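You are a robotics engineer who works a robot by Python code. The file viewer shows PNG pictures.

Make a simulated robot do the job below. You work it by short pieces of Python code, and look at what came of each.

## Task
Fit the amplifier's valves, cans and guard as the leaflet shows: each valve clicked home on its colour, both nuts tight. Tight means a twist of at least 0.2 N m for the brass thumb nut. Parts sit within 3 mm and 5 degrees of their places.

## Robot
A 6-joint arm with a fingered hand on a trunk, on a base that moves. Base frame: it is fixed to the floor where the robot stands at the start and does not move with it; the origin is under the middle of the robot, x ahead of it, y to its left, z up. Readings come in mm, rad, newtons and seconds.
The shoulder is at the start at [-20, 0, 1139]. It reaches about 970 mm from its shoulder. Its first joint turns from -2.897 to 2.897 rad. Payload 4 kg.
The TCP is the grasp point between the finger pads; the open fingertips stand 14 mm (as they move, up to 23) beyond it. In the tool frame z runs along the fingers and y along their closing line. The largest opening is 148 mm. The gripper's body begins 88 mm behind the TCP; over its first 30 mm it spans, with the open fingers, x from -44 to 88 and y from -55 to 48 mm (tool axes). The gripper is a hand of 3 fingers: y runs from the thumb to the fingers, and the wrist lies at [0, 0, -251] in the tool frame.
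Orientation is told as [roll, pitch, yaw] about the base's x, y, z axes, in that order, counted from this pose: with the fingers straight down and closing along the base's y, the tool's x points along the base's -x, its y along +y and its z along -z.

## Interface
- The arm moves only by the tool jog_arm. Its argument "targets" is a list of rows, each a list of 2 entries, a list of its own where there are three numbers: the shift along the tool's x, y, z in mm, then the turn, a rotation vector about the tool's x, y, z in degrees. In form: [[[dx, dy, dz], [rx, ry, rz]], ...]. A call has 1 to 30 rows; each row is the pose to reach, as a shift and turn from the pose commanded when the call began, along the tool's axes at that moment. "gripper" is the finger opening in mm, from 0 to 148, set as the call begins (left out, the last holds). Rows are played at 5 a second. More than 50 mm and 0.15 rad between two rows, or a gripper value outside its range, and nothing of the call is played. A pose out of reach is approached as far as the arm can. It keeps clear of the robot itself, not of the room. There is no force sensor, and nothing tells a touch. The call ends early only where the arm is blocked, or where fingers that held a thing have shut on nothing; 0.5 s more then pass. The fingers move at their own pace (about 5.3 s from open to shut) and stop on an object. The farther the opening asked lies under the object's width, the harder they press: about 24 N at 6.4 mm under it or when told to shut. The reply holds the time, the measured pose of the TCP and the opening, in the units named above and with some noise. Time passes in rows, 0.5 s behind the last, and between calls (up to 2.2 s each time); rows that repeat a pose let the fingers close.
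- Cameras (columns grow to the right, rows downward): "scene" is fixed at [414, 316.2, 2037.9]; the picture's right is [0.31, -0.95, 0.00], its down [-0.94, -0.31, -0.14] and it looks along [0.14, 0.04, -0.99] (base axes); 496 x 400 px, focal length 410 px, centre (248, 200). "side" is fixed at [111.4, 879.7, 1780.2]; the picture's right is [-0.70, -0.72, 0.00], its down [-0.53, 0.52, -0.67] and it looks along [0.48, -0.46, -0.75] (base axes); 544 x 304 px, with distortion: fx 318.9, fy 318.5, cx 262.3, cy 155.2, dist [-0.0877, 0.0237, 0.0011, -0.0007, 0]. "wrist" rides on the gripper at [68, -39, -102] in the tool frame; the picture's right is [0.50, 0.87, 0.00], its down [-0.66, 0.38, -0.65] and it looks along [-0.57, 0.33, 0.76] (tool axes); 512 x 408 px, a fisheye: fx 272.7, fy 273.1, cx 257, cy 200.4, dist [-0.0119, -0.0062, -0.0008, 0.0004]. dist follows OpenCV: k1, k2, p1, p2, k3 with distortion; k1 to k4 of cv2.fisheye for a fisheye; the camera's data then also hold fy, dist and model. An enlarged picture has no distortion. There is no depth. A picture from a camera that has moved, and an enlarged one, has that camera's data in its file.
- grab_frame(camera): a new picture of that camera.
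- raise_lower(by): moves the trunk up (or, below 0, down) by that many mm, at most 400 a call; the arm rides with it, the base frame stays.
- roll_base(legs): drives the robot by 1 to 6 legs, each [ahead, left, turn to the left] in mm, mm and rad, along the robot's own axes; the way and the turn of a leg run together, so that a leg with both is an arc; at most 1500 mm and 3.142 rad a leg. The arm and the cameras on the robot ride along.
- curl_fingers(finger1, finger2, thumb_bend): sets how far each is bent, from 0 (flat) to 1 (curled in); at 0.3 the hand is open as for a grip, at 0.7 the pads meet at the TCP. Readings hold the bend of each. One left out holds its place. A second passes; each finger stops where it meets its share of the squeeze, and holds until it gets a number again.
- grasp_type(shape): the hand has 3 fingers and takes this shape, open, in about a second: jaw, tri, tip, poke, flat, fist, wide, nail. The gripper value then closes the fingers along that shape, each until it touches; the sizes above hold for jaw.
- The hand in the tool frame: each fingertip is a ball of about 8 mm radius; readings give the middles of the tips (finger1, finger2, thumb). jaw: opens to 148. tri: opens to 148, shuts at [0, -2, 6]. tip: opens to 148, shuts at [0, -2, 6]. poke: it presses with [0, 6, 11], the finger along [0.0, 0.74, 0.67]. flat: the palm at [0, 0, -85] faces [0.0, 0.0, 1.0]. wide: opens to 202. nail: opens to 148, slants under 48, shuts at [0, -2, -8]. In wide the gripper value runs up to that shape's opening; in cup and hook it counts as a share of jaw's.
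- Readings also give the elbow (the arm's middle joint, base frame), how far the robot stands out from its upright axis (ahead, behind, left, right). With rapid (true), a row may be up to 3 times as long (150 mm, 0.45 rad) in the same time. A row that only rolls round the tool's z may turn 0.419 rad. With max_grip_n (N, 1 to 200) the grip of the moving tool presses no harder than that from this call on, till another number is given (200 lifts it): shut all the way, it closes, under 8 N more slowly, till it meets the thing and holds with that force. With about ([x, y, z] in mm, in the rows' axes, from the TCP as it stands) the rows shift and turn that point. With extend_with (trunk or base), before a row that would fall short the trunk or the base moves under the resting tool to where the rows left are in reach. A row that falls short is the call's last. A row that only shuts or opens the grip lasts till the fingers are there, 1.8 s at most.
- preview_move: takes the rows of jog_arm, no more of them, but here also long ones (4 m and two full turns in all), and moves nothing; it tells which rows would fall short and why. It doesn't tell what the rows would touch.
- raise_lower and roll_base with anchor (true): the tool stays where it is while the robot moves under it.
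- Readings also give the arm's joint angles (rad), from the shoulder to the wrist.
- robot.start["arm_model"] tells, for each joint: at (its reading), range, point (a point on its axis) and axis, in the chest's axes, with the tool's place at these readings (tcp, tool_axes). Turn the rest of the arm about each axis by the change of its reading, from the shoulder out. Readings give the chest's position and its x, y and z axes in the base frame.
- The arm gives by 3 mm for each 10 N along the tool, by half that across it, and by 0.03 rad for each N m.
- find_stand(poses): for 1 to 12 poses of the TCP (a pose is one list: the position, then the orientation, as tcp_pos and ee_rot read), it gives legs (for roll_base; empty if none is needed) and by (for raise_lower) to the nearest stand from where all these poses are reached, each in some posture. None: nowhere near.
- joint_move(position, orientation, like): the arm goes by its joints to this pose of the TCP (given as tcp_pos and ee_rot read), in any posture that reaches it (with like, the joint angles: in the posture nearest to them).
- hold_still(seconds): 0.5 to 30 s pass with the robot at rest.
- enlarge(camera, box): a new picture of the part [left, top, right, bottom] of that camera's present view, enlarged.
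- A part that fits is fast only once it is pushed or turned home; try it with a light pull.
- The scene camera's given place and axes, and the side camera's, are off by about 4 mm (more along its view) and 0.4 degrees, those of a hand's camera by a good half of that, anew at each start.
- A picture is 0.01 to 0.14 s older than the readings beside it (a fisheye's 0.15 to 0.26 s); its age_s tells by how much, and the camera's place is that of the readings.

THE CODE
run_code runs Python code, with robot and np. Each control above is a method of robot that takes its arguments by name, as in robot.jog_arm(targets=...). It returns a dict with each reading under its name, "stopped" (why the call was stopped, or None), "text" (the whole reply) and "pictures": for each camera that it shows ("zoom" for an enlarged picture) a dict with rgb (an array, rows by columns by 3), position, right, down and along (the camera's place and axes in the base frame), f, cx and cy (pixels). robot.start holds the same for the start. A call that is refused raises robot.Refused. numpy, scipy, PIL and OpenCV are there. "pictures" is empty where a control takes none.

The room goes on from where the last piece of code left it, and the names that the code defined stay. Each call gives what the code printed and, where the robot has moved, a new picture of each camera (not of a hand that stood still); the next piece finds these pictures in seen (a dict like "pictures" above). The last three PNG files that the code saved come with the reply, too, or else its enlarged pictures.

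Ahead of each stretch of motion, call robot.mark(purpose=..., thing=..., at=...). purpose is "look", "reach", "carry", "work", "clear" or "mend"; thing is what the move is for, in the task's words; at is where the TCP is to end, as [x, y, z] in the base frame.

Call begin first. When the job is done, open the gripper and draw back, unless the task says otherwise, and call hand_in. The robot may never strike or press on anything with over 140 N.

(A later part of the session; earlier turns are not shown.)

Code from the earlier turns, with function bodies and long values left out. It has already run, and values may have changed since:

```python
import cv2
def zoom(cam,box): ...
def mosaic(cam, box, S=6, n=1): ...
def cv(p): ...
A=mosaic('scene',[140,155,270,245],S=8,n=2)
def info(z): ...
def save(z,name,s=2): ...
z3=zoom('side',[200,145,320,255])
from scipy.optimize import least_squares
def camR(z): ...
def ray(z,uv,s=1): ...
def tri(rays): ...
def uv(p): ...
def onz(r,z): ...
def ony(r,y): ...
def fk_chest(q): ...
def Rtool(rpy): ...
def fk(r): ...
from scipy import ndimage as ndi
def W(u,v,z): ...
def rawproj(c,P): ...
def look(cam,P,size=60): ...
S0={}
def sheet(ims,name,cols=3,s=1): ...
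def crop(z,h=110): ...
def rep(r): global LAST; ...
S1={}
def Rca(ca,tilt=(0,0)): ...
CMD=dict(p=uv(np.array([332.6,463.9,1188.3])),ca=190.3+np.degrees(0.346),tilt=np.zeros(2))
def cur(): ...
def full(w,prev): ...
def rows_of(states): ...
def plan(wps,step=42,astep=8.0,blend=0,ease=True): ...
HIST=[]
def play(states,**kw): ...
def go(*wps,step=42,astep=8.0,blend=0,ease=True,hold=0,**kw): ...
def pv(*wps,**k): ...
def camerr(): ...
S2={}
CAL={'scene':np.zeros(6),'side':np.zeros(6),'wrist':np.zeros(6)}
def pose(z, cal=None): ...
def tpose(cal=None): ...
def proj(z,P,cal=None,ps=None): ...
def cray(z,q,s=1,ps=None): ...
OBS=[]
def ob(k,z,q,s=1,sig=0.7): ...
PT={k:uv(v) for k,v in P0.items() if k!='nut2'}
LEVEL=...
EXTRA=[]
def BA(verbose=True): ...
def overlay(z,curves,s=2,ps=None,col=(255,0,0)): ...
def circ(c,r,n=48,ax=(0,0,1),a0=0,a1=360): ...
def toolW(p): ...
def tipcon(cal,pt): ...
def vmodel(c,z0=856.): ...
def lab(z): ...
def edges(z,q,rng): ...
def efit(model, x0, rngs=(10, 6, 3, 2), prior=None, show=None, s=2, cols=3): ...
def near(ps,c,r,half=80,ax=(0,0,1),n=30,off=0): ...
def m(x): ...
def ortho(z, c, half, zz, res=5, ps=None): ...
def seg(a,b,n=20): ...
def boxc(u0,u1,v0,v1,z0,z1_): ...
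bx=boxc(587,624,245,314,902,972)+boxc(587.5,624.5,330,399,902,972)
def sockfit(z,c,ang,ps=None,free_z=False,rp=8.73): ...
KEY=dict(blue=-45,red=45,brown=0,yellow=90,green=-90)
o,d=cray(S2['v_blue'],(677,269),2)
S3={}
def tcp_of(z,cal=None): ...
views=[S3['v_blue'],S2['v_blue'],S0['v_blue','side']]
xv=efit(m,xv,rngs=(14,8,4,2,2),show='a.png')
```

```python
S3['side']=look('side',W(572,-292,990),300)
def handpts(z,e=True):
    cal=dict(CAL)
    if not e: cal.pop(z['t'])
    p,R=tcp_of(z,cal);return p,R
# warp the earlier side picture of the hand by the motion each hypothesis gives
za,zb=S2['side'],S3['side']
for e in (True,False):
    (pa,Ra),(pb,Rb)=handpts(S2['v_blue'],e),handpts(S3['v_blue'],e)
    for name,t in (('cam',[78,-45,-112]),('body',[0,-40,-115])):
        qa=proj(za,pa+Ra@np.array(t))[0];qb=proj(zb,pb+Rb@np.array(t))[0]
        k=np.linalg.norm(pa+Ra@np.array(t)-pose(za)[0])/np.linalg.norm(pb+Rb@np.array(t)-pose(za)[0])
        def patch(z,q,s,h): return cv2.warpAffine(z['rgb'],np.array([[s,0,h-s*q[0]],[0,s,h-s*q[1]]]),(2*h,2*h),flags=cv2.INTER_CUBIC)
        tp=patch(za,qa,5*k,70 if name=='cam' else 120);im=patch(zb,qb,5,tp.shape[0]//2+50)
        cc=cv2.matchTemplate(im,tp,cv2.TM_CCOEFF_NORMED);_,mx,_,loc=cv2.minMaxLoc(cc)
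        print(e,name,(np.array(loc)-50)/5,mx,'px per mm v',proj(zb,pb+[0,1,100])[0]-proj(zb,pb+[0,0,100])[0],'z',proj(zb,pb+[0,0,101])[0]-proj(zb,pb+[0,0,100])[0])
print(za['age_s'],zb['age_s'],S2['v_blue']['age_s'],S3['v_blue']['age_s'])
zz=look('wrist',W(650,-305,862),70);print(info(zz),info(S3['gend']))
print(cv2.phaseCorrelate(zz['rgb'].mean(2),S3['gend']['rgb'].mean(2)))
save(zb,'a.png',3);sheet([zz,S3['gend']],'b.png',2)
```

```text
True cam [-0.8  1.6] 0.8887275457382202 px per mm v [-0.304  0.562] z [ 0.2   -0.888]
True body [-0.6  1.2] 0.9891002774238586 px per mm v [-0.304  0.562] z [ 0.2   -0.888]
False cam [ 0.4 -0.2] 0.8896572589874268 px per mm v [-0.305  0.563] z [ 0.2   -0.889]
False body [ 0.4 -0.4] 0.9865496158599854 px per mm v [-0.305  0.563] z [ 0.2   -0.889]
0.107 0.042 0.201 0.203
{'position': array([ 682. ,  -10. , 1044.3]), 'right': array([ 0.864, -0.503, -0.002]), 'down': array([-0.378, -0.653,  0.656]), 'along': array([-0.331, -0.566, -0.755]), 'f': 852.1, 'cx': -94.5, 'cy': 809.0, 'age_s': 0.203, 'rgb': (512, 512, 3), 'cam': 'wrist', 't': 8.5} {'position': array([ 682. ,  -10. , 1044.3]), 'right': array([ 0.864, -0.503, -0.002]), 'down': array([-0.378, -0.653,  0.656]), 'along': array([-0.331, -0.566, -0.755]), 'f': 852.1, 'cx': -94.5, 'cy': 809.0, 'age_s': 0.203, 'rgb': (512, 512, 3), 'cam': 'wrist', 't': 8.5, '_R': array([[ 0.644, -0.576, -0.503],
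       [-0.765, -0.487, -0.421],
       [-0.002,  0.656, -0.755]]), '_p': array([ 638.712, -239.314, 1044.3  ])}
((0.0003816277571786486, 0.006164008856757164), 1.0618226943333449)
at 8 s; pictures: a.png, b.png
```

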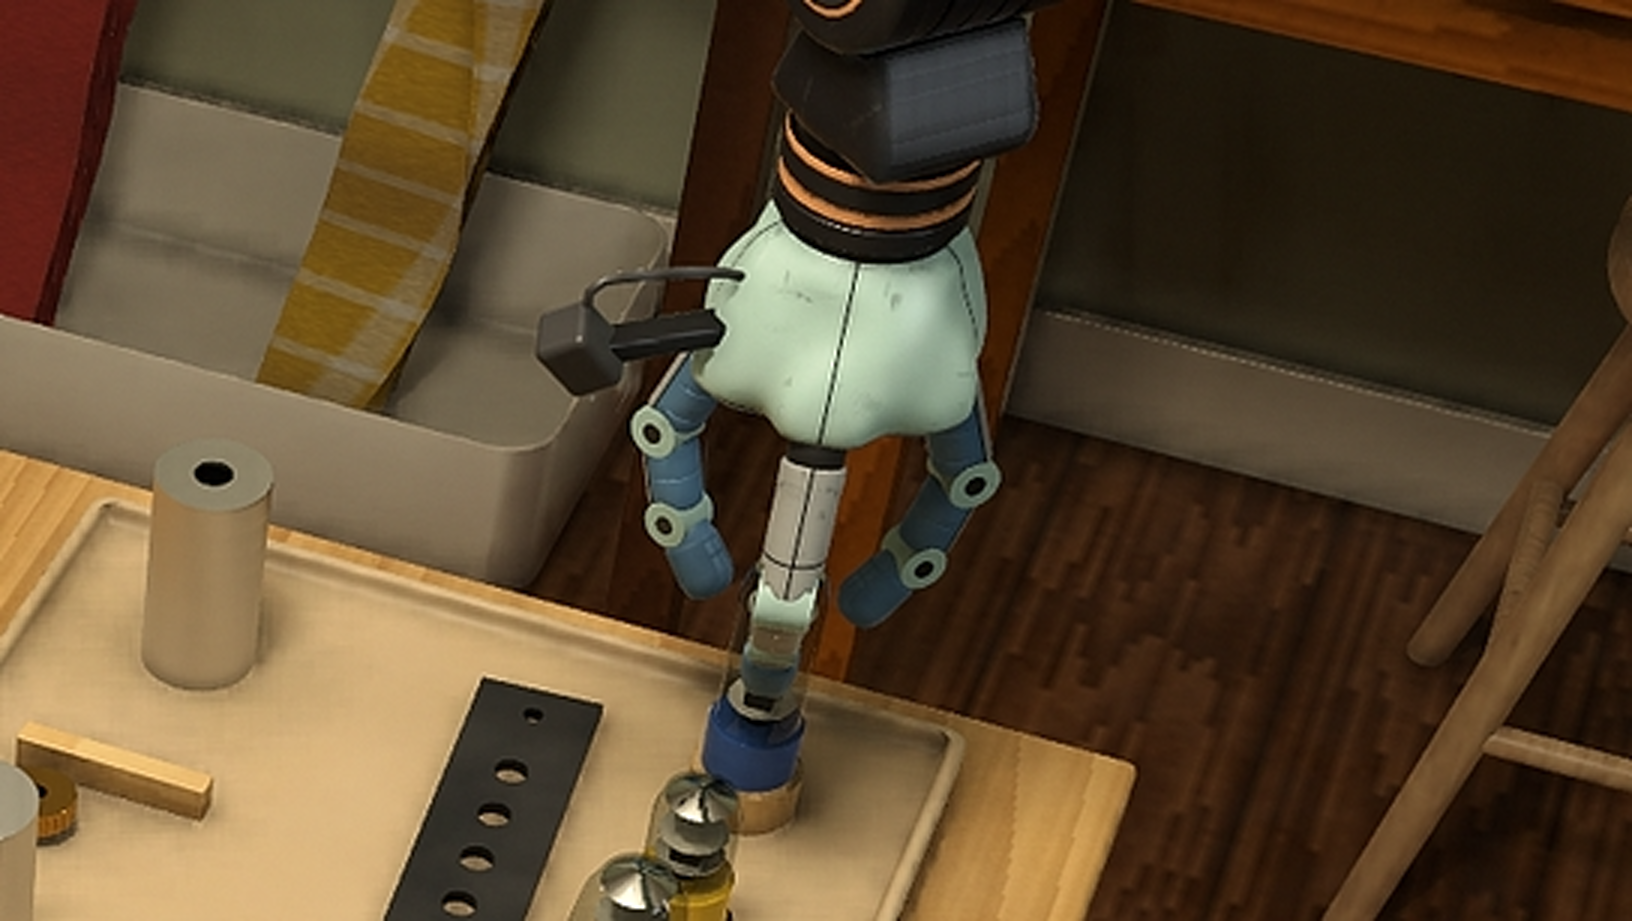

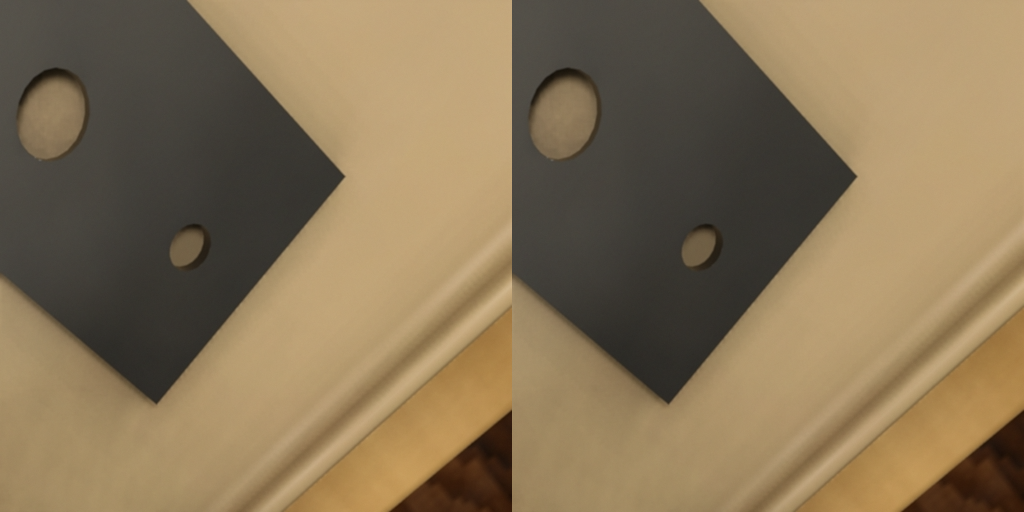

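```python
r=rep(robot.hold_still(seconds=0.5));camerr()
S4={}
S4['v_blue']=look('wrist',W(576,-290,905),75)
S4['v_yellow']=look('wrist',W(574,-203,900),80)
S4['gend']=look('wrist',W(650,-305,862),70)
def track(za,qa,zb,h=14,sr=40):
    # same camera, nearly the same place
    Hm=np.array([[zb['f']/za['f'],0,zb['cx']-za['cx']*zb['f']/za['f']],[0,zb['f']/za['f'],zb['cy']-za['cy']*zb['f']/za['f']]])
    ia=cv2.warpAffine(za['rgb'],Hm,zb['rgb'].shape[1::-1],flags=cv2.INTER_CUBIC);q=Hm@np.r_[qa,1]
    g=lambda i:cv2.cvtColor(i,cv2.COLOR_RGB2GRAY)
    o,st,er=cv2.calcOpticalFlowPyrLK(g(ia),g(zb['rgb']),np.float32([[q]]),None,winSize=(31,31),maxLevel=2)
    print('moved px',o[0,0]-q);return o[0,0]
for k,n,q in (('gc3','gend',(345,176)),('gc4','gend',(157,404)),('v_yellow','v_yellow',(255,374))):
    ob(k,S4[n],track(S3[n],q,S4[n]),1,1.2 if k[0]=='g' else 3)
```

```text
t 9.0 stop None tcp uv [ 576.731 -290.199  940.8  ] rot [   0.      -0.115 -150.23 ] w 42.2 fk uv [ 577.167 -289.837  941.539] q [0.646, 0.49, 0.0, 1.847, 0.105, 0.716, 0.677]
cam err [4.833 0.788 0.6  ] rot err (table, deg) [-0.     0.169  0.11 ]
moved px [2.309 0.611]
moved px [1.623 1.165]
moved px [-0.348  0.868]
at 9 s; pictures: scene, wrist, side, 297_zoom.png, 299_zoom.png, 301_zoom.png
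```

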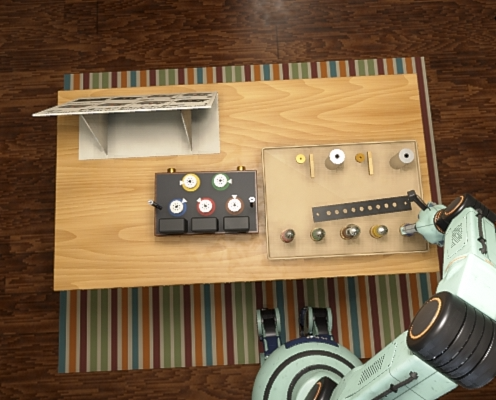

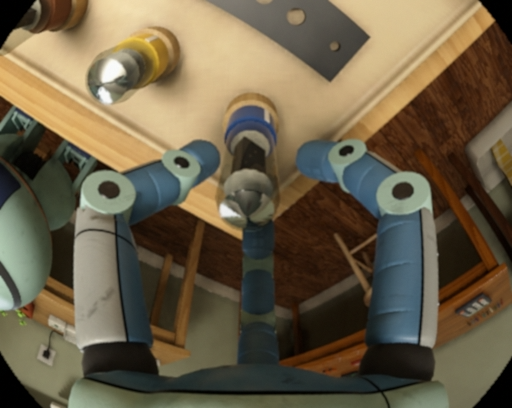

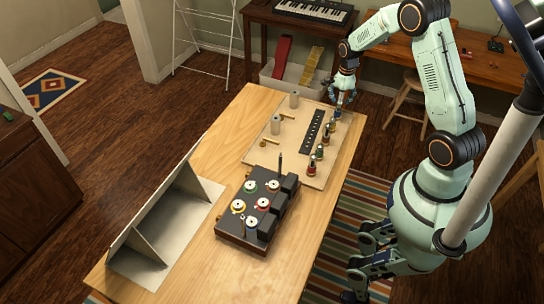

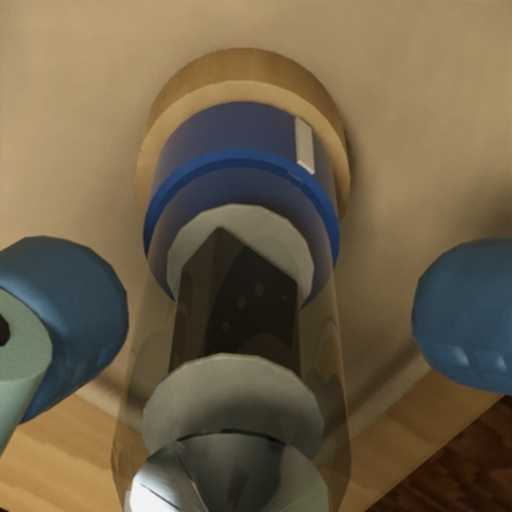

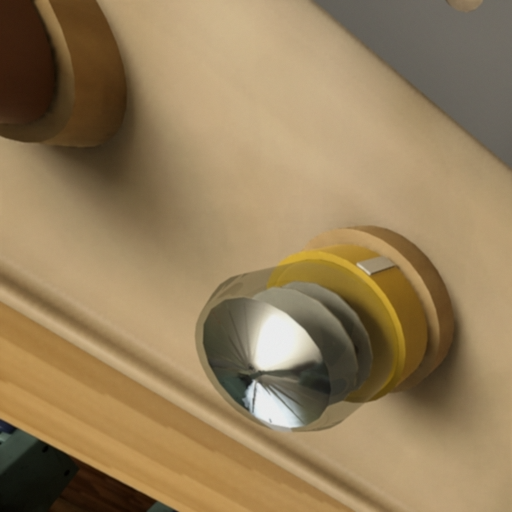

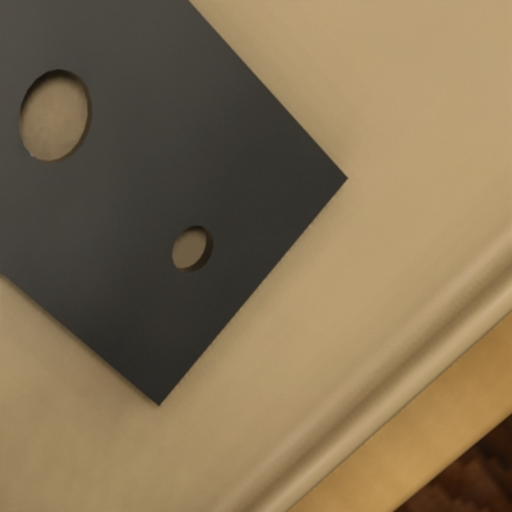

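```python
import inspect
SIG={7.1:3.5,1.9:2.0}
def BA(verbose=True):
    ts=sorted({z['t'] for k,z,q,s in OBS if z['cam']=='wrist'});cams=['scene','side','wrist']+ts;ks=sorted({o[0] for o in OBS})
    x0=np.r_[np.concatenate([CAL.get(c,np.zeros(6)) for c in cams]),np.concatenate([PT[k] for k in ks])]
    def un(x): return {c:x[6*i:6*i+6] for i,c in enumerate(cams)},{k:x[6*len(cams)+3*i:6*len(cams)+3*i+3] for i,k in enumerate(ks)}
    keys=[(z['cam'],z['t'] if z['cam']=='wrist' else 0) for k,z,q,s in OBS];uk=list(dict.fromkeys(keys));rz=[OBS[keys.index(k)][1] for k in uk]
    vi=np.array([uk.index(k) for k in keys]);pi=np.array([ks.index(o[0]) for o in OBS]);Q=np.array([o[2]-[o[1]['cx'],o[1]['cy']] for o in OBS]);Fs=np.array([o[1]['f'] for o in OBS])[:,None];Sg=np.array([o[3] for o in OBS])[:,None]
    def res(x):
        cal,pt=un(x);ps=[pose(z,cal) for z in rz]
        Pp=np.array([p[0] for p in ps])[vi];Rr=np.array([p[1] for p in ps])[vi]
        d=np.einsum('ni,nij->nj',x[6*len(cams):].reshape(-1,3)[pi]-Pp,Rr)
        r=[((d[:,:2]/d[:,2:]*Fs-Q)/Sg).ravel()]
        for c in cams:
            r.append(cal[c]/np.array([4,4,8,.4,.4,.4] if c in('scene','side') else [2.2,2.2,3,.22,.22,.22] if c=='wrist' else [SIG.get(c,1.1)]*3+[.1*SIG.get(c,1.1)]*3))
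        for g in LEVEL:
            zz=np.array([pt[k][2] for k in g]);r.append((zz-zz.mean())/.05)
        r.append((pt['postL']-pt['shL'])[:2]/.05);r.append((pt['postR']-pt['shR'])[:2]/.05)
        for f in EXTRA: r.append(f(cal,pt))
        return np.concatenate(r)
    s=least_squares(res,x0,loss='soft_l1',f_scale=2);cal,pt=un(s.x);CAL.update(cal);PT.update(pt)
    sd=np.sqrt(np.diag(np.linalg.pinv(s.jac.T@s.jac)));cs,pss=un(sd)
    rr=s.fun[:2*len(OBS)].reshape(-1,2)
    print('rms',np.sqrt((rr**2).mean()),[(OBS[i][0],OBS[i][1]['cam'],OBS[i][1]['t'],rr[i].round(1)) for i in range(len(OBS)) if np.abs(rr[i]).max()>2.5])
    print('mount',CAL['wrist'].round(2),cs['wrist'].round(2))
    if verbose:
        for c in cams: print(c,CAL[c].round(2),cs[c].round(2))
        for k in ks:
            if '#' not in k: print(k,PT[k].round(1),pss[k].round(1))
SIG[8.5]=3
BA()
xv0=np.array([576.47,-289.71,856.38,873.26,892.35,19.21,16.16])
views=[S4['v_blue'],S0['v_blue','side'],S0['v_blue','scene']];pss=[pose(z) for z in views]
xv=efit(m,np.r_[PT['v_blue'][:2],xv0[2:]],rngs=(14,8,4,2,2),show='a.png')
print(tcp_of(S4['v_blue']))
```

```text
rms 0.5609975769836199 []
mount [-0.34 -2.45 -0.79 -0.04 -0.09 -0.04] [0.35 0.78 1.76 0.14 0.12 0.12]
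scene [-0.61 -1.14  2.88  0.34 -0.45  0.01] [2.15 2.66 2.83 0.14 0.11 0.14]
side [-1.34  0.08 -4.36  0.17 -0.33 -0.06] [2.55 2.04 3.46 0.1  0.12 0.17]
wrist [-0.34 -2.45 -0.79 -0.04 -0.09 -0.04] [0.35 0.78 1.76 0.14 0.12 0.12]
0 [ 0.59 -0.2   0.59  0.02  0.01  0.03] [1.03 0.9  0.94 0.09 0.1  0.09]
1.9 [-1.75 -0.77  0.71 -0.14 -0.14  0.02] [1.27 1.33 1.07 0.13 0.15 0.11]
7.1 [-1.02  4.99  1.76  0.17 -0.07  0.48] [1.53 1.51 1.29 0.3  0.3  0.25]
8.5 [ 0.06 -0.27 -0.46 -0.07  0.01 -0.22] [1.28 1.26 1.16 0.27 0.28 0.21]
9.0 [-0.15 -0.07 -0.99 -0.02  0.01 -0.08] [0.98 0.97 1.   0.11 0.11 0.11]
can1 [778.9 -86.  939.8] [1.1 1.2 2.3]
can2 [ 775.  -275.6  939.8] [1.2 1.5 2.3]
gc1 [649.6 -21.  863.7] [1.  0.9 2.3]
gc2 [606.  -25.  863.7] [0.9 0.9 2.3]
gc3 [ 676.9 -303.4  863.7] [1.1 1.3 2.3]
gc4 [ 633.2 -307.5  863.7] [1.  1.3 2.3]
nut1 [792.3   6.  874.2] [1.3 1.2 2.6]
postL [ 655.3  408.  1028.9] [1.5 1.3 2. ]
postR [ 655.2  151.8 1028.9] [1.  0.9 2. ]
s_blue [655.6 360.1 919.1] [1.5 1.3 2.3]
s_brown [655.  200.1 919.1] [1.2 1.  2.3]
s_green [725.2 237.9 919.1] [1.4 1.1 2.3]
s_red [655.3 280.  919.1] [1.3 1.1 2.3]
s_yellow [725.5 321.8 919.1] [1.5 1.2 2.3]
shL [ 655.3  408.  1015.2] [1.5 1.3 2.1]
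shR [ 655.2  151.8 1015.2] [1.  0.9 2.1]
v_blue [ 575.4 -285.1  961.3] [1.1 1.3 2.3]
v_brown [ 572.  -112.7  968.5] [1.  1.4 3.1]
v_green [571.  -30.  932.4] [1.  1.2 3.2]
v_red [569.   54.7 962.3] [1.  1.  2.3]
v_yellow [ 573.6 -200.   930.9] [1.  1.  2.1]
fit [ 575.98 -285.58  860.09  876.2   895.09   19.25   15.96] sd [0.03 0.04 0.14 0.14 0.15 0.05 0.04] med 0.5 n 357
(array([ 578.386, -289.647,  941.815]), array([[ 0.985,  0.174, -0.003],
       [ 0.174, -0.985, -0.   ],
       [-0.003, -0.   , -1.   ]]))
at 9 s; pictures: a.png
```

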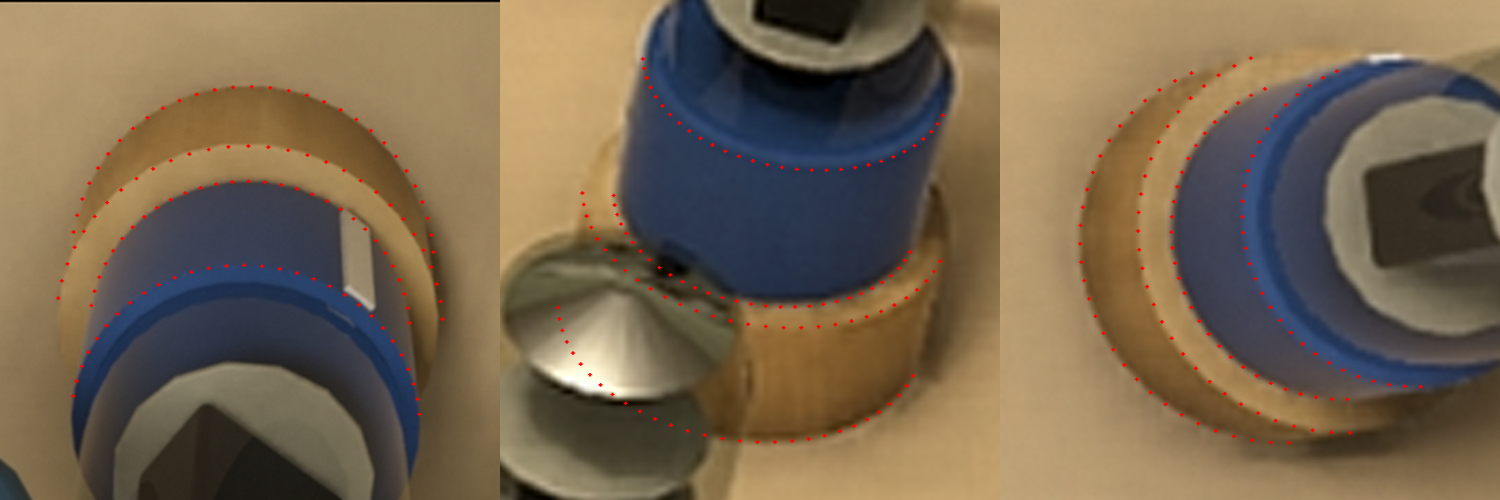

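```python
def rel(du=0,dv=0,dz=0,da=0): s=cur();return (s[0]+du,s[1]+dv,s[2]+dz,s[3]+da)
r=go(rel(-2.4,4.1,3),step=10);camerr()
def basefit(z,x0,ps,show=None,holder=False,rngs=(12,8,4,2,2)):
    # upright valve: u,v,z of base bottom
    def mm(x):
        o=[(z,near(ps,x+[0,0,dz],r,85),ps) for dz,r in ([(0,16),(18.9,16)]+([(0,19.2),(-16.1,19.2)] if holder else []))]
        return o
    return efit(mm,x0,rngs=rngs,show=show,prior=lambda x:np.array([(x[2]-x0[2])/.3]))
z=look('wrist',W(576,-286,905),75);x=basefit(z,np.array([576,-285.6,876.2]),pose(z),'a.png',True);print(x-tcp_of(z)[0]);save(z,'b.png',1)
```

```text
t 9.6 stop None tcp uv [ 573.573 -285.669  945.4  ] rot [   0.      -0.115 -150.23 ] w 42.2 fk uv [ 573.943 -284.759  944.418] q [0.642, 0.473, 0.0, 1.868, 0.105, 0.71, 0.679]
   cmd [ 571.6 -286.2  945.    40.     0.     0. ] err [1.973 0.531 0.4  ] tips [[25.4, 14.3, 5.7], [-24.7, 14.1, 6.2], [0.4, -29.1, 6.5]]
cam err [1.976 0.695 0.4  ] rot err (table, deg) [-0.031  0.199  0.182]
fit [ 573.18 -285.3   876.37] sd [0.14 0.1  0.48] med 0.49 n 121
[ -0.2     0.445 -69.267]
at 10 s; pictures: scene, wrist, side, a.png, b.png
```

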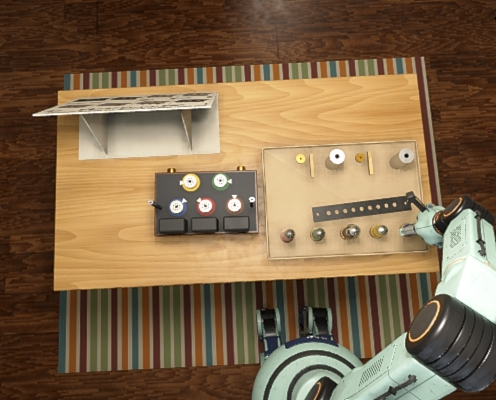

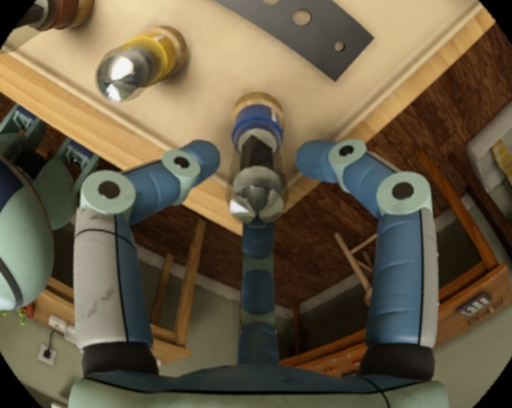

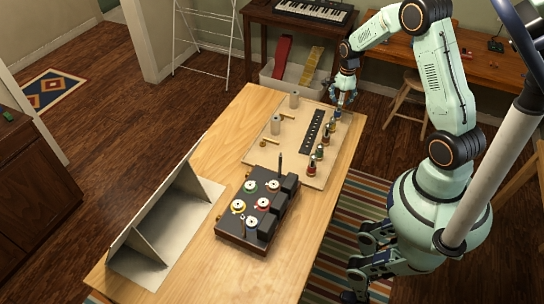

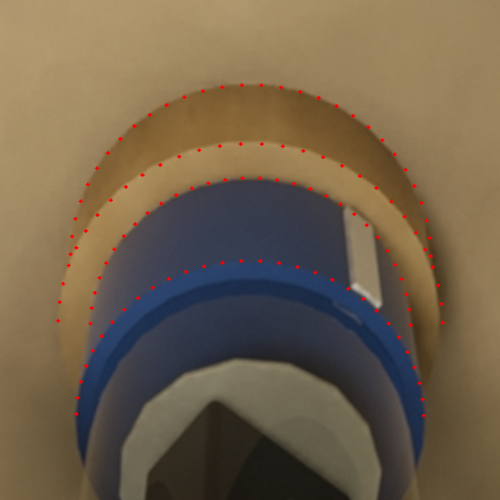

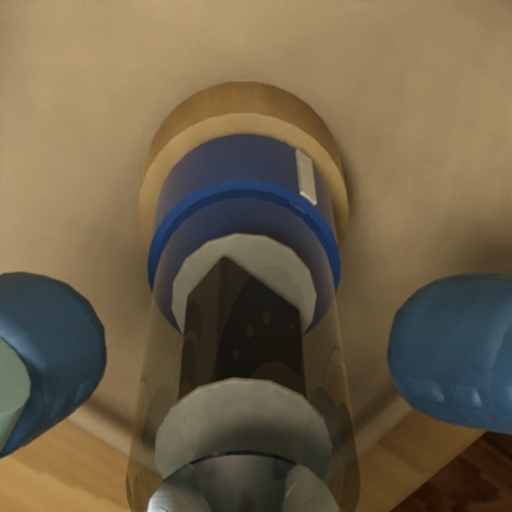

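```python
zpre=z
r=play([cur()]*3,gripper=0,max_grip_n=20);camerr()
z=look('wrist',W(576,-286,905),75);x=basefit(z,x,pose(z),'a.png',True);print(x-tcp_of(z)[0])
zs=look('side',W(576,-286,930),140)
sheet([z,look('wrist',toolW([0,0,5]),70),zs],'b.png',3)
```

```text
t 11.4 stop None tcp uv [ 573.95  -285.804  945.6  ] rot [   0.      0.   -150.23] w 24.0 fk uv [ 574.423 -285.09   944.85 ] q [0.642, 0.473, 0.0, 1.866, 0.105, 0.712, 0.679]
   cmd [ 571.6 -286.2  945.    40.     0.     0. ] err [2.35  0.396 0.6  ] tips [[17.9, 10.2, 6.5], [-15.7, 9.1, 5.2], [-0.3, -18.4, 5.9]]
cam err [2.318 0.466 0.5  ] rot err (table, deg) [-0.002  0.188  0.178]
fit [ 573.8  -286.95  878.07] sd [0.16 0.13 0.53] med 0.3 n 87
[  0.058  -1.025 -67.627]
at 11 s; pictures: scene, wrist, side, a.png, b.png
```

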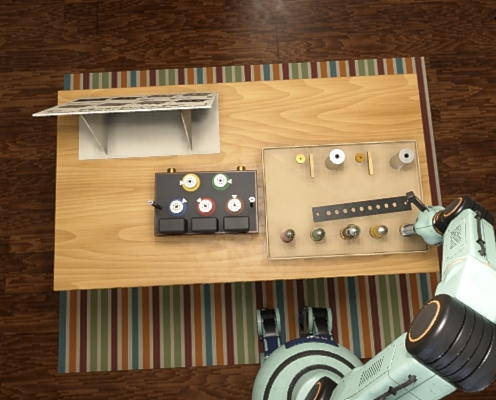

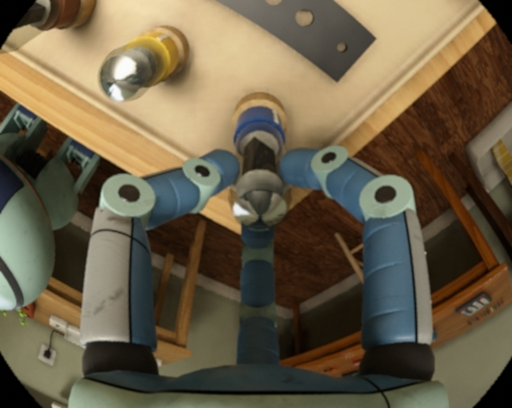

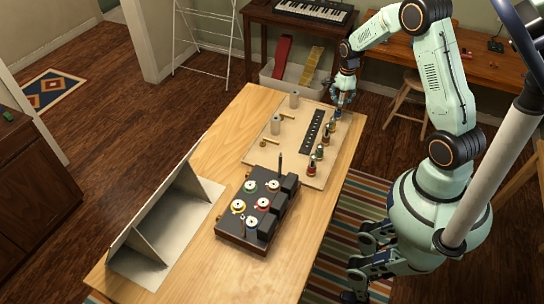

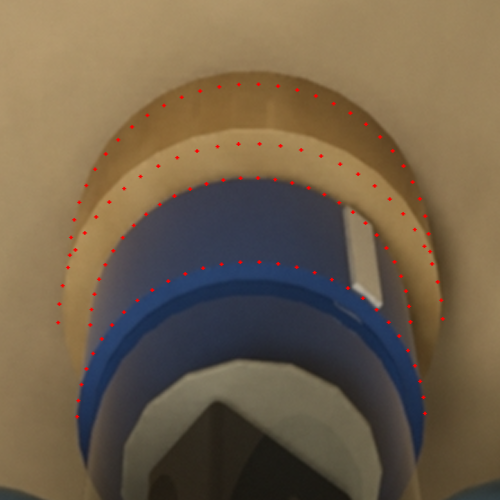

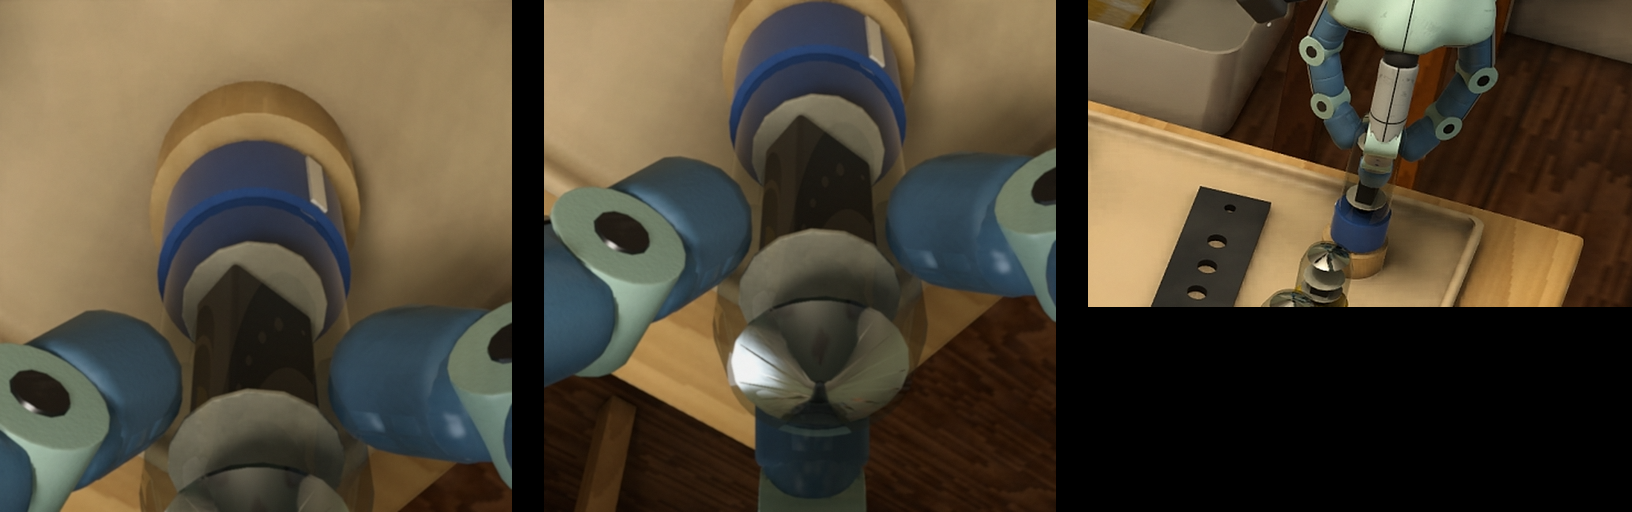

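```python
def multi(*legs):
    # legs: (waypoints, kwargs) planned one after another
    keep=dict(CMD);st=[]
    for wps,k in legs:
        s=plan(wps,**k);st+=s;CMD.update(p=s[-1][:3],ca=s[-1][3],tilt=s[-1][4:])
    CMD.update(keep);return st
def flow(wps,vmax=44,amax=8.0,v0=6,v1=4,acc=9,blend=45):
    pts=[cur()]
    for w in wps: pts.append(full(w,pts[-1]))
    pts=np.array(pts);d=np.diff(pts,axis=0)
    L=np.maximum(np.maximum(np.linalg.norm(d[:,:3],axis=1),np.linalg.norm(d[:,3:],axis=1)*vmax/amax),1e-6);S=np.r_[0,np.cumsum(L)]
    f=lambda s:np.array([np.interp(s,S,pts[:,i]) for i in range(6)]).T
    n=1
    while True:
        k=np.arange(n);w=np.minimum(vmax,np.minimum(v0+acc*k,v1+acc*(n-1-k)*np.minimum(1,(n-k)/3.)))
        if w.sum()>=S[-1]: break
        n+=1
    out=[]
    for x in np.cumsum(w)/w.sum()*S[-1]:
        h=min(blend,x*.5,(S[-1]-x)*.5);out.append(f(np.linspace(x-h,x+h,21)).mean(0))
    return out
def mark(p,t,at): robot.mark(purpose=p,thing=t,at=[round(float(a),1) for a in W(*at[:3])])
st=flow([(571.6,-286.2,1060,40),(575,-180,1080,35),(590,200,1080,5),(653.5,359.8,1075,-6.5),(653.5,359.8,1016,-6.5)],blend=35)
print(len(st));print(np.array(st)[:,:4].round(0));print(robot.preview_move(targets=rows_of(st[:30]))['text'])
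```

```text
24
[[ 572. -286.  951.   40.]
 [ 572. -286.  966.   40.]
 [ 572. -286.  990.   40.]
 [ 572. -286. 1022.   40.]
 [ 572. -275. 1055.   39.]
 [ 573. -240. 1069.   38.]
 [ 574. -197. 1076.   36.]
 [ 576. -154. 1080.   33.]
 [ 578. -110. 1080.   29.]
 [ 579.  -67. 1080.   26.]
 [ 581.  -23. 1080.   23.]
 [ 583.   20. 1080.   19.]
 [ 585.   64. 1080.   16.]
 [ 586.  107. 1080.   12.]
 [ 588.  151. 1080.    9.]
 [ 592.  194. 1080.    6.]
 [ 604.  235. 1079.    2.]
 [ 620.  276. 1078.   -0.]
 [ 636.  316. 1076.   -3.]
 [ 649.  348. 1070.   -6.]
 [ 654.  360. 1052.   -6.]
 [ 654.  360. 1030.   -6.]
 [ 654.  360. 1020.   -6.]
 [ 654.  360. 1016.   -6.]]
every row is in reach
fingertips at the last pose, as now bent (base frame): [[508.0, 543.0, 1010.0], [476.0, 555.0, 1011.0], [499.0, 577.0, 1010.0]]
at 11 s; pictures: scene, wrist, side
```

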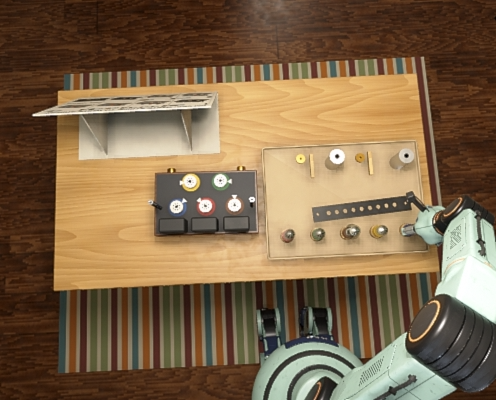

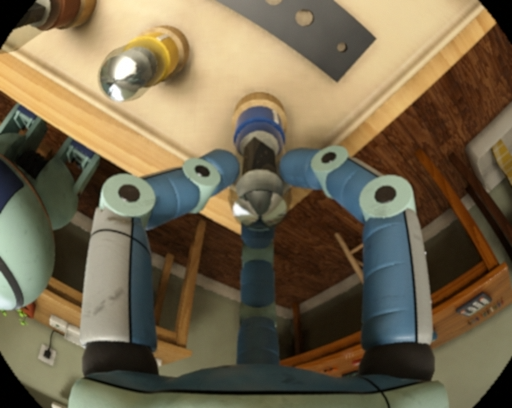

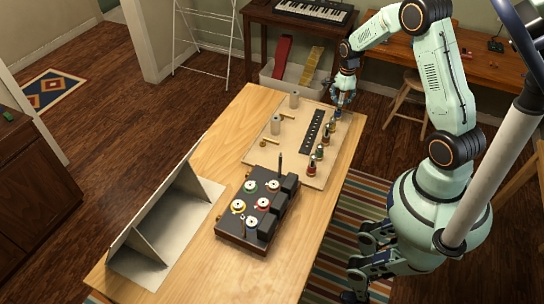

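```python
mark('carry','blue valve',(655.6,360,986))
r=play(st);camerr()
S5={k:look('wrist',W(*PT[k]),60) for k in ('s_blue','s_red','s_yellow','s_green','s_brown')}
S5['v']=look('wrist',toolW([0,0,35]),85)
S5['side']=look('side',toolW([0,0,40]),130)
S5['scene']=look('scene',toolW([0,0,40]),130)
sheet([S5[k] for k in ('s_blue','s_red','s_yellow','s_green','s_brown','v')],'a.png',3)
save(S5['side'],'b.png',3);save(S5['scene'],'c.png',2)
```

```text
t 16.5 stop None tcp uv [ 653.194  360.618 1015.5  ] rot [  0.      0.057 163.006] w 23.9 fk uv [ 654.053  362.266 1015.633] q [-0.667, 0.618, 0.0, 1.354, -0.082, 1.077, 2.915]
   cmd [ 653.5  359.8 1016.    -6.5    0.     0. ] err [-0.306  0.818 -0.5  ] tips [[17.2, 9.7, 6.9], [-17.5, 8.7, 4.6], [-0.3, -18.4, 5.9]]
cam err [1.166 0.598 0.7  ] rot err (table, deg) [ 0.073 -0.038 -0.049]
at 17 s; pictures: scene, wrist, side, a.png, b.png, c.png
```

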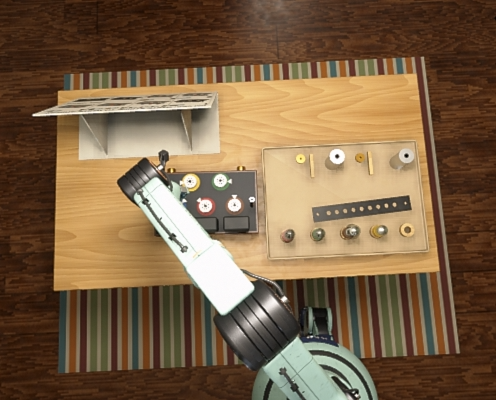

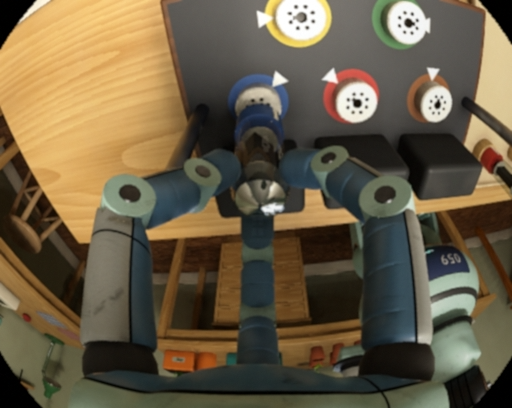

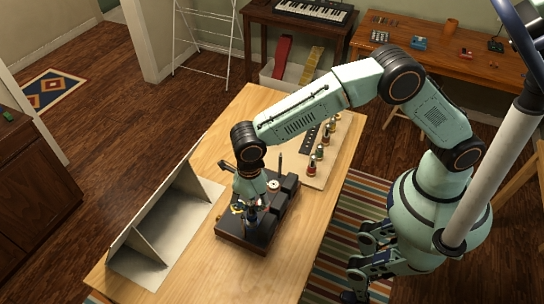

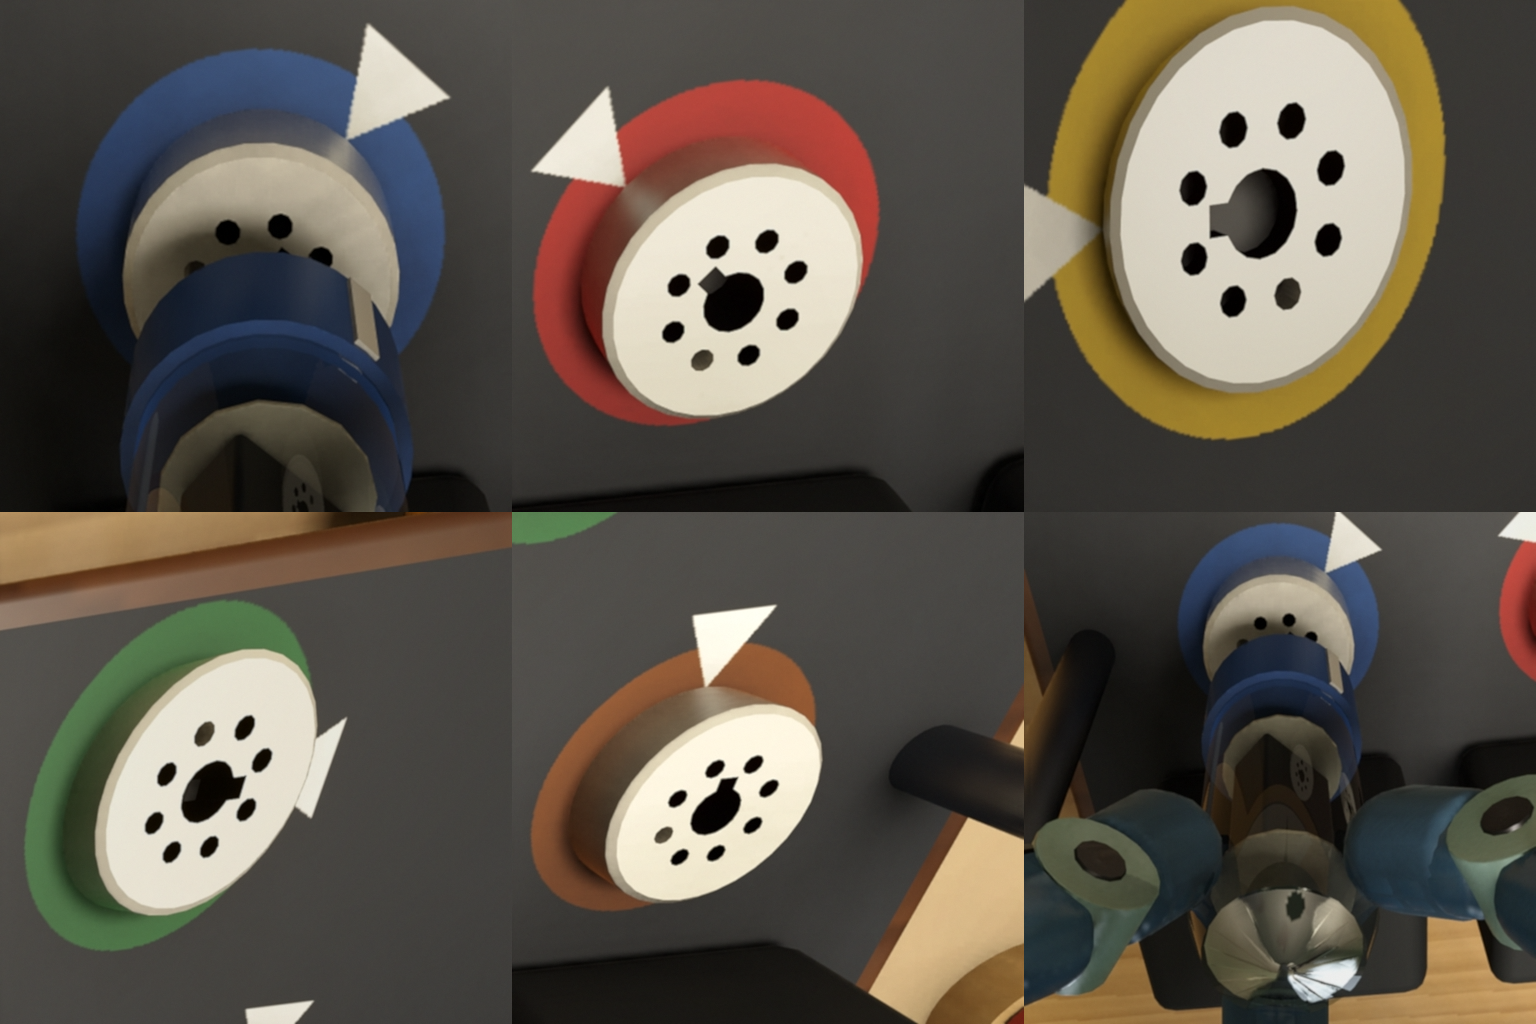

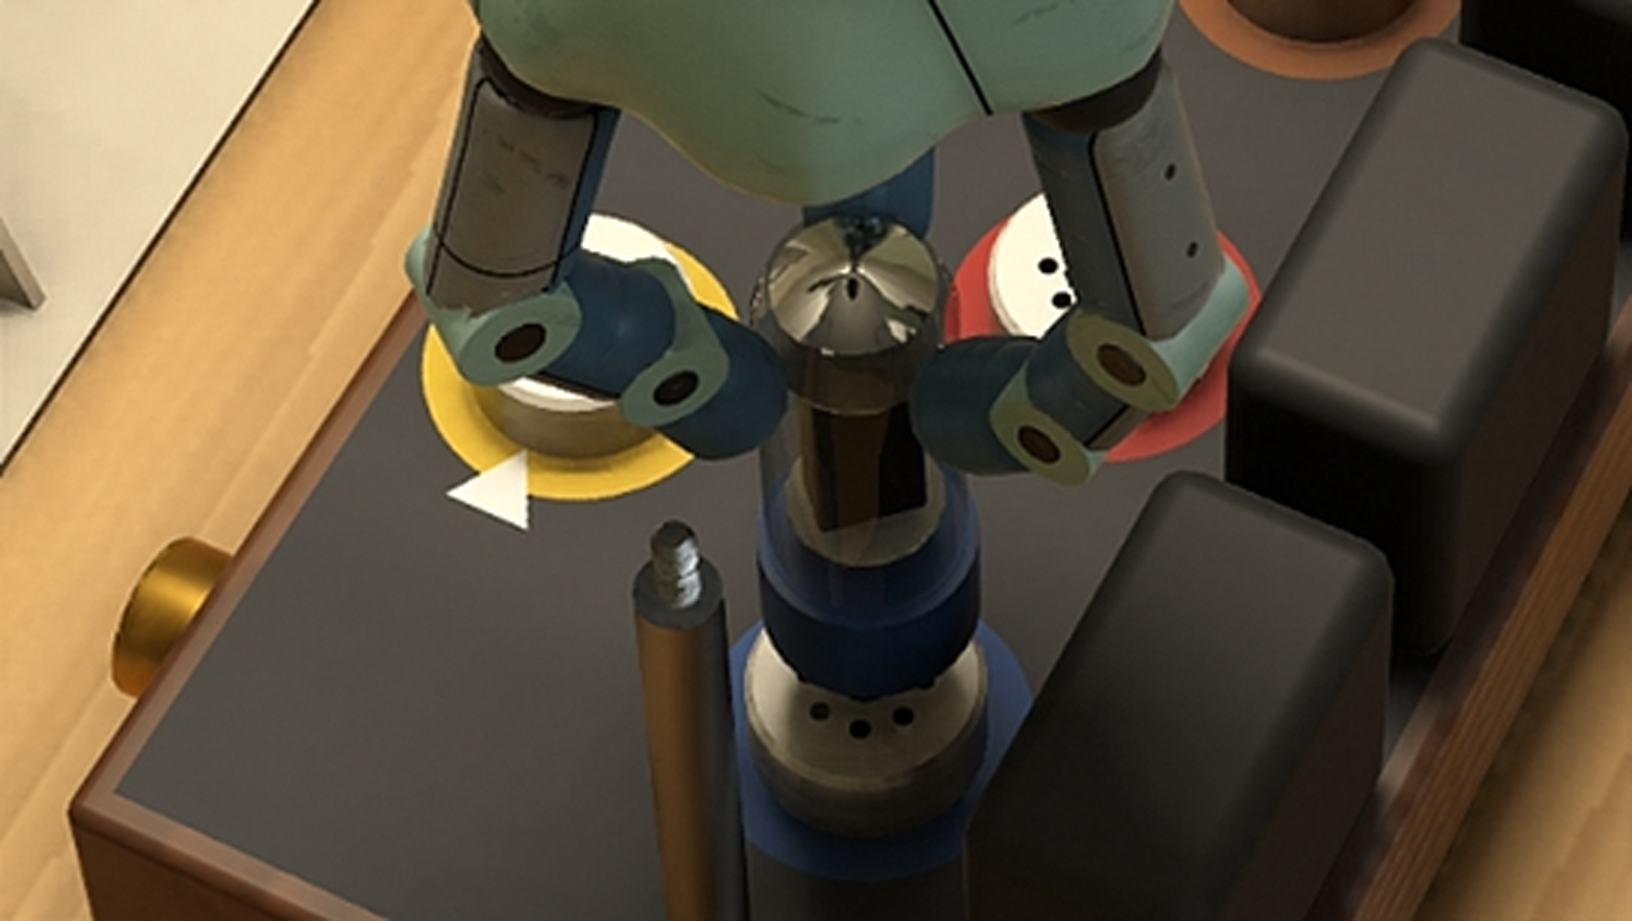

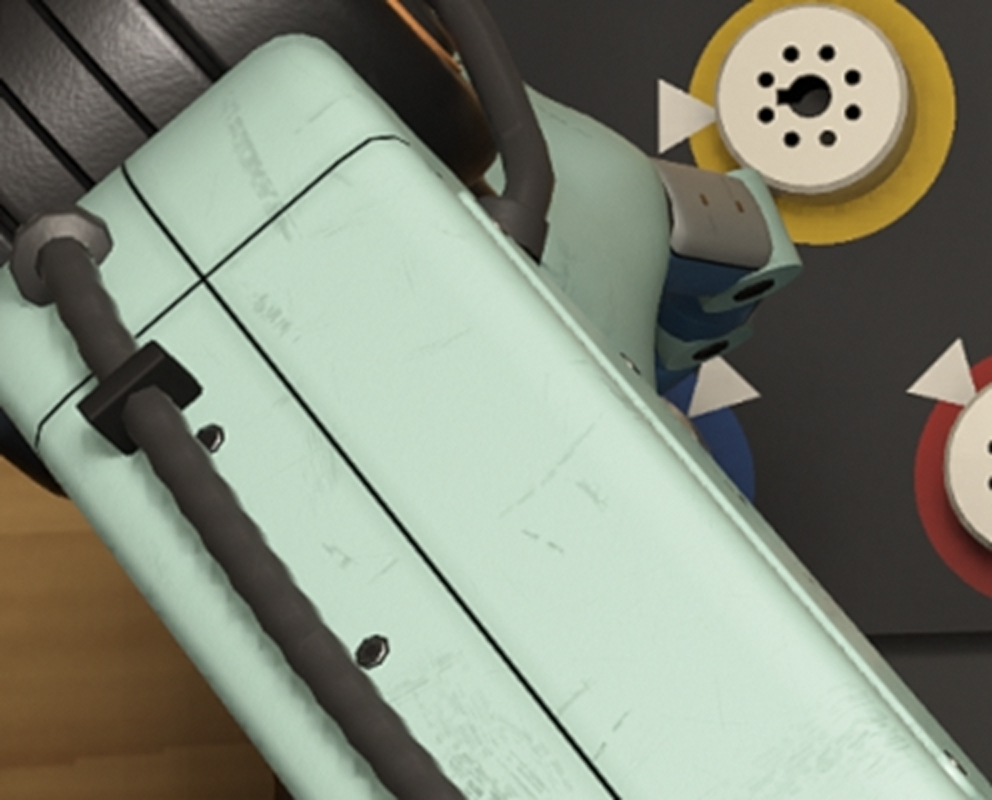

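```python
def addsock(z,c,sig=None):
    k='s_'+c;f=sockfit(z,PT[k],KEY[c])
    if f is None or f[2]>.25: print('no',c,z['cam'],f);return False
    OBS.append((k,z,proj(z,[f[0][0],f[0][1],PT[k][2]])[0],sig or (.5 if z['cam']=='wrist' else .2)));return True
old=[o for o in OBS if o[0].startswith('s_')]
OBS[:]=[o for o in OBS if not o[0].startswith('s_')]
for c in KEY:
    k='s_'+c
    for z in (S0[k,'scene'],S0[k,'side'],S0[k,'wrist'],S1[k],S5[k]): addsock(z,c)
EXTRA.append(lambda cal,pt:np.array([(np.linalg.norm(pt['s_blue']-pt['s_brown'])-160)/.1]))
BA()
views=[S4['v_blue'],S0['v_blue','side'],S0['v_blue','scene']];pss=[pose(z) for z in views]
xv=efit(m,np.r_[PT['v_blue'][:2],xv[2:5]+PT['gc4'][2]-863.7,xv[5:]],rngs=(14,8,4,2,2))
def m2(x):
    o=[]
    for z,ps in zip(views,pss):
        for h,r in x.reshape(-1,2): o.append((z,near(ps,[xv[0],xv[1],xv[3]+h],r,75),ps))
    return o
xm=efit(m2,[27,11.3,67,11.5,79.5,11.7],show='a.png')
```

```text
no blue wrist None
no blue wrist None
no red wrist None
no brown wrist None
rms 0.5759584766436223 []
mount [-0.44 -2.23 -0.75  0.04 -0.05 -0.03] [0.29 0.75 1.44 0.1  0.1  0.09]
scene [-2.59 -1.87  4.81  0.27 -0.36 -0.06] [1.77 2.24 1.76 0.11 0.09 0.09]
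side [-0.61  0.85 -3.21  0.18 -0.35 -0.06] [1.81 1.79 1.68 0.08 0.09 0.1 ]
wrist [-0.44 -2.23 -0.75  0.04 -0.05 -0.03] [0.29 0.75 1.44 0.1  0.1  0.09]
0 [ 0.92 -0.21  0.31 -0.02  0.06  0.06] [1.02 0.78 0.83 0.09 0.1  0.07]
1.9 [-2.18 -1.25  0.14 -0.08 -0.15  0.05] [1.12 1.   0.88 0.11 0.12 0.09]
7.1 [-1.18  5.18  0.99  0.13 -0.04  0.46] [1.48 1.42 1.24 0.29 0.3  0.25]
8.5 [-0.07 -0.15 -1.15 -0.07  0.03 -0.23] [1.22 1.16 1.1  0.27 0.27 0.21]
9.0 [-0.33  0.04 -1.59 -0.01  0.02 -0.08] [0.9  0.84 0.99 0.11 0.11 0.11]
16.5 [ 0.03 -0.15  1.21 -0.03  0.02 -0.02] [0.92 0.73 0.82 0.1  0.1  0.08]
can1 [778.4 -85.6 939.3] [0.8 0.8 1.9]
can2 [ 774.8 -275.1  939.3] [1.  1.  1.9]
gc1 [649.3 -21.  862.8] [0.8 0.7 1.7]
gc2 [605.7 -25.  862.8] [0.8 0.7 1.7]
gc3 [ 676.8 -303.4  862.8] [1.  0.9 1.7]
gc4 [ 633.1 -307.5  862.8] [1.  0.9 1.7]
nut1 [791.8   6.2 872.9] [0.8 0.8 2. ]
postL [ 654.6  407.8 1028.2] [0.9 0.7 1.7]
postR [ 654.7  152.  1028.2] [0.7 0.7 1.7]
s_blue [654.8 360.  918.1] [0.8 0.7 1.7]
s_brown [654.7 200.  918.1] [0.7 0.7 1.7]
s_green [724.7 238.  918.1] [0.7 0.7 1.7]
s_red [654.7 280.  918.1] [0.7 0.7 1.7]
s_yellow [724.7 322.  918.1] [0.8 0.7 1.7]
shL [ 654.6  407.8 1014.4] [0.9 0.7 1.7]
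shR [ 654.7  152.  1014.4] [0.7 0.7 1.7]
v_blue [ 575.3 -284.9  960.8] [1.1 1.1 2. ]
v_brown [ 571.8 -112.4  967.8] [1.  1.2 2.9]
v_green [570.7 -29.9 931.6] [1.  1.1 2.9]
v_red [568.7  54.8 961.7] [0.9 0.9 2. ]
v_yellow [ 573.5 -199.9  930.3] [1.  0.9 1.9]
fit [ 575.86 -285.42  859.34  875.57  894.44   19.17   15.91] sd [0.03 0.04 0.17 0.12 0.11 0.05 0.04] med 0.5 n 356
fit [28.4  11.42 67.2  11.32 81.62 11.51] sd [0.13 0.06 0.18 0.07 0.12 0.06] med 0.52 n 269
at 17 s; pictures: a.png
```

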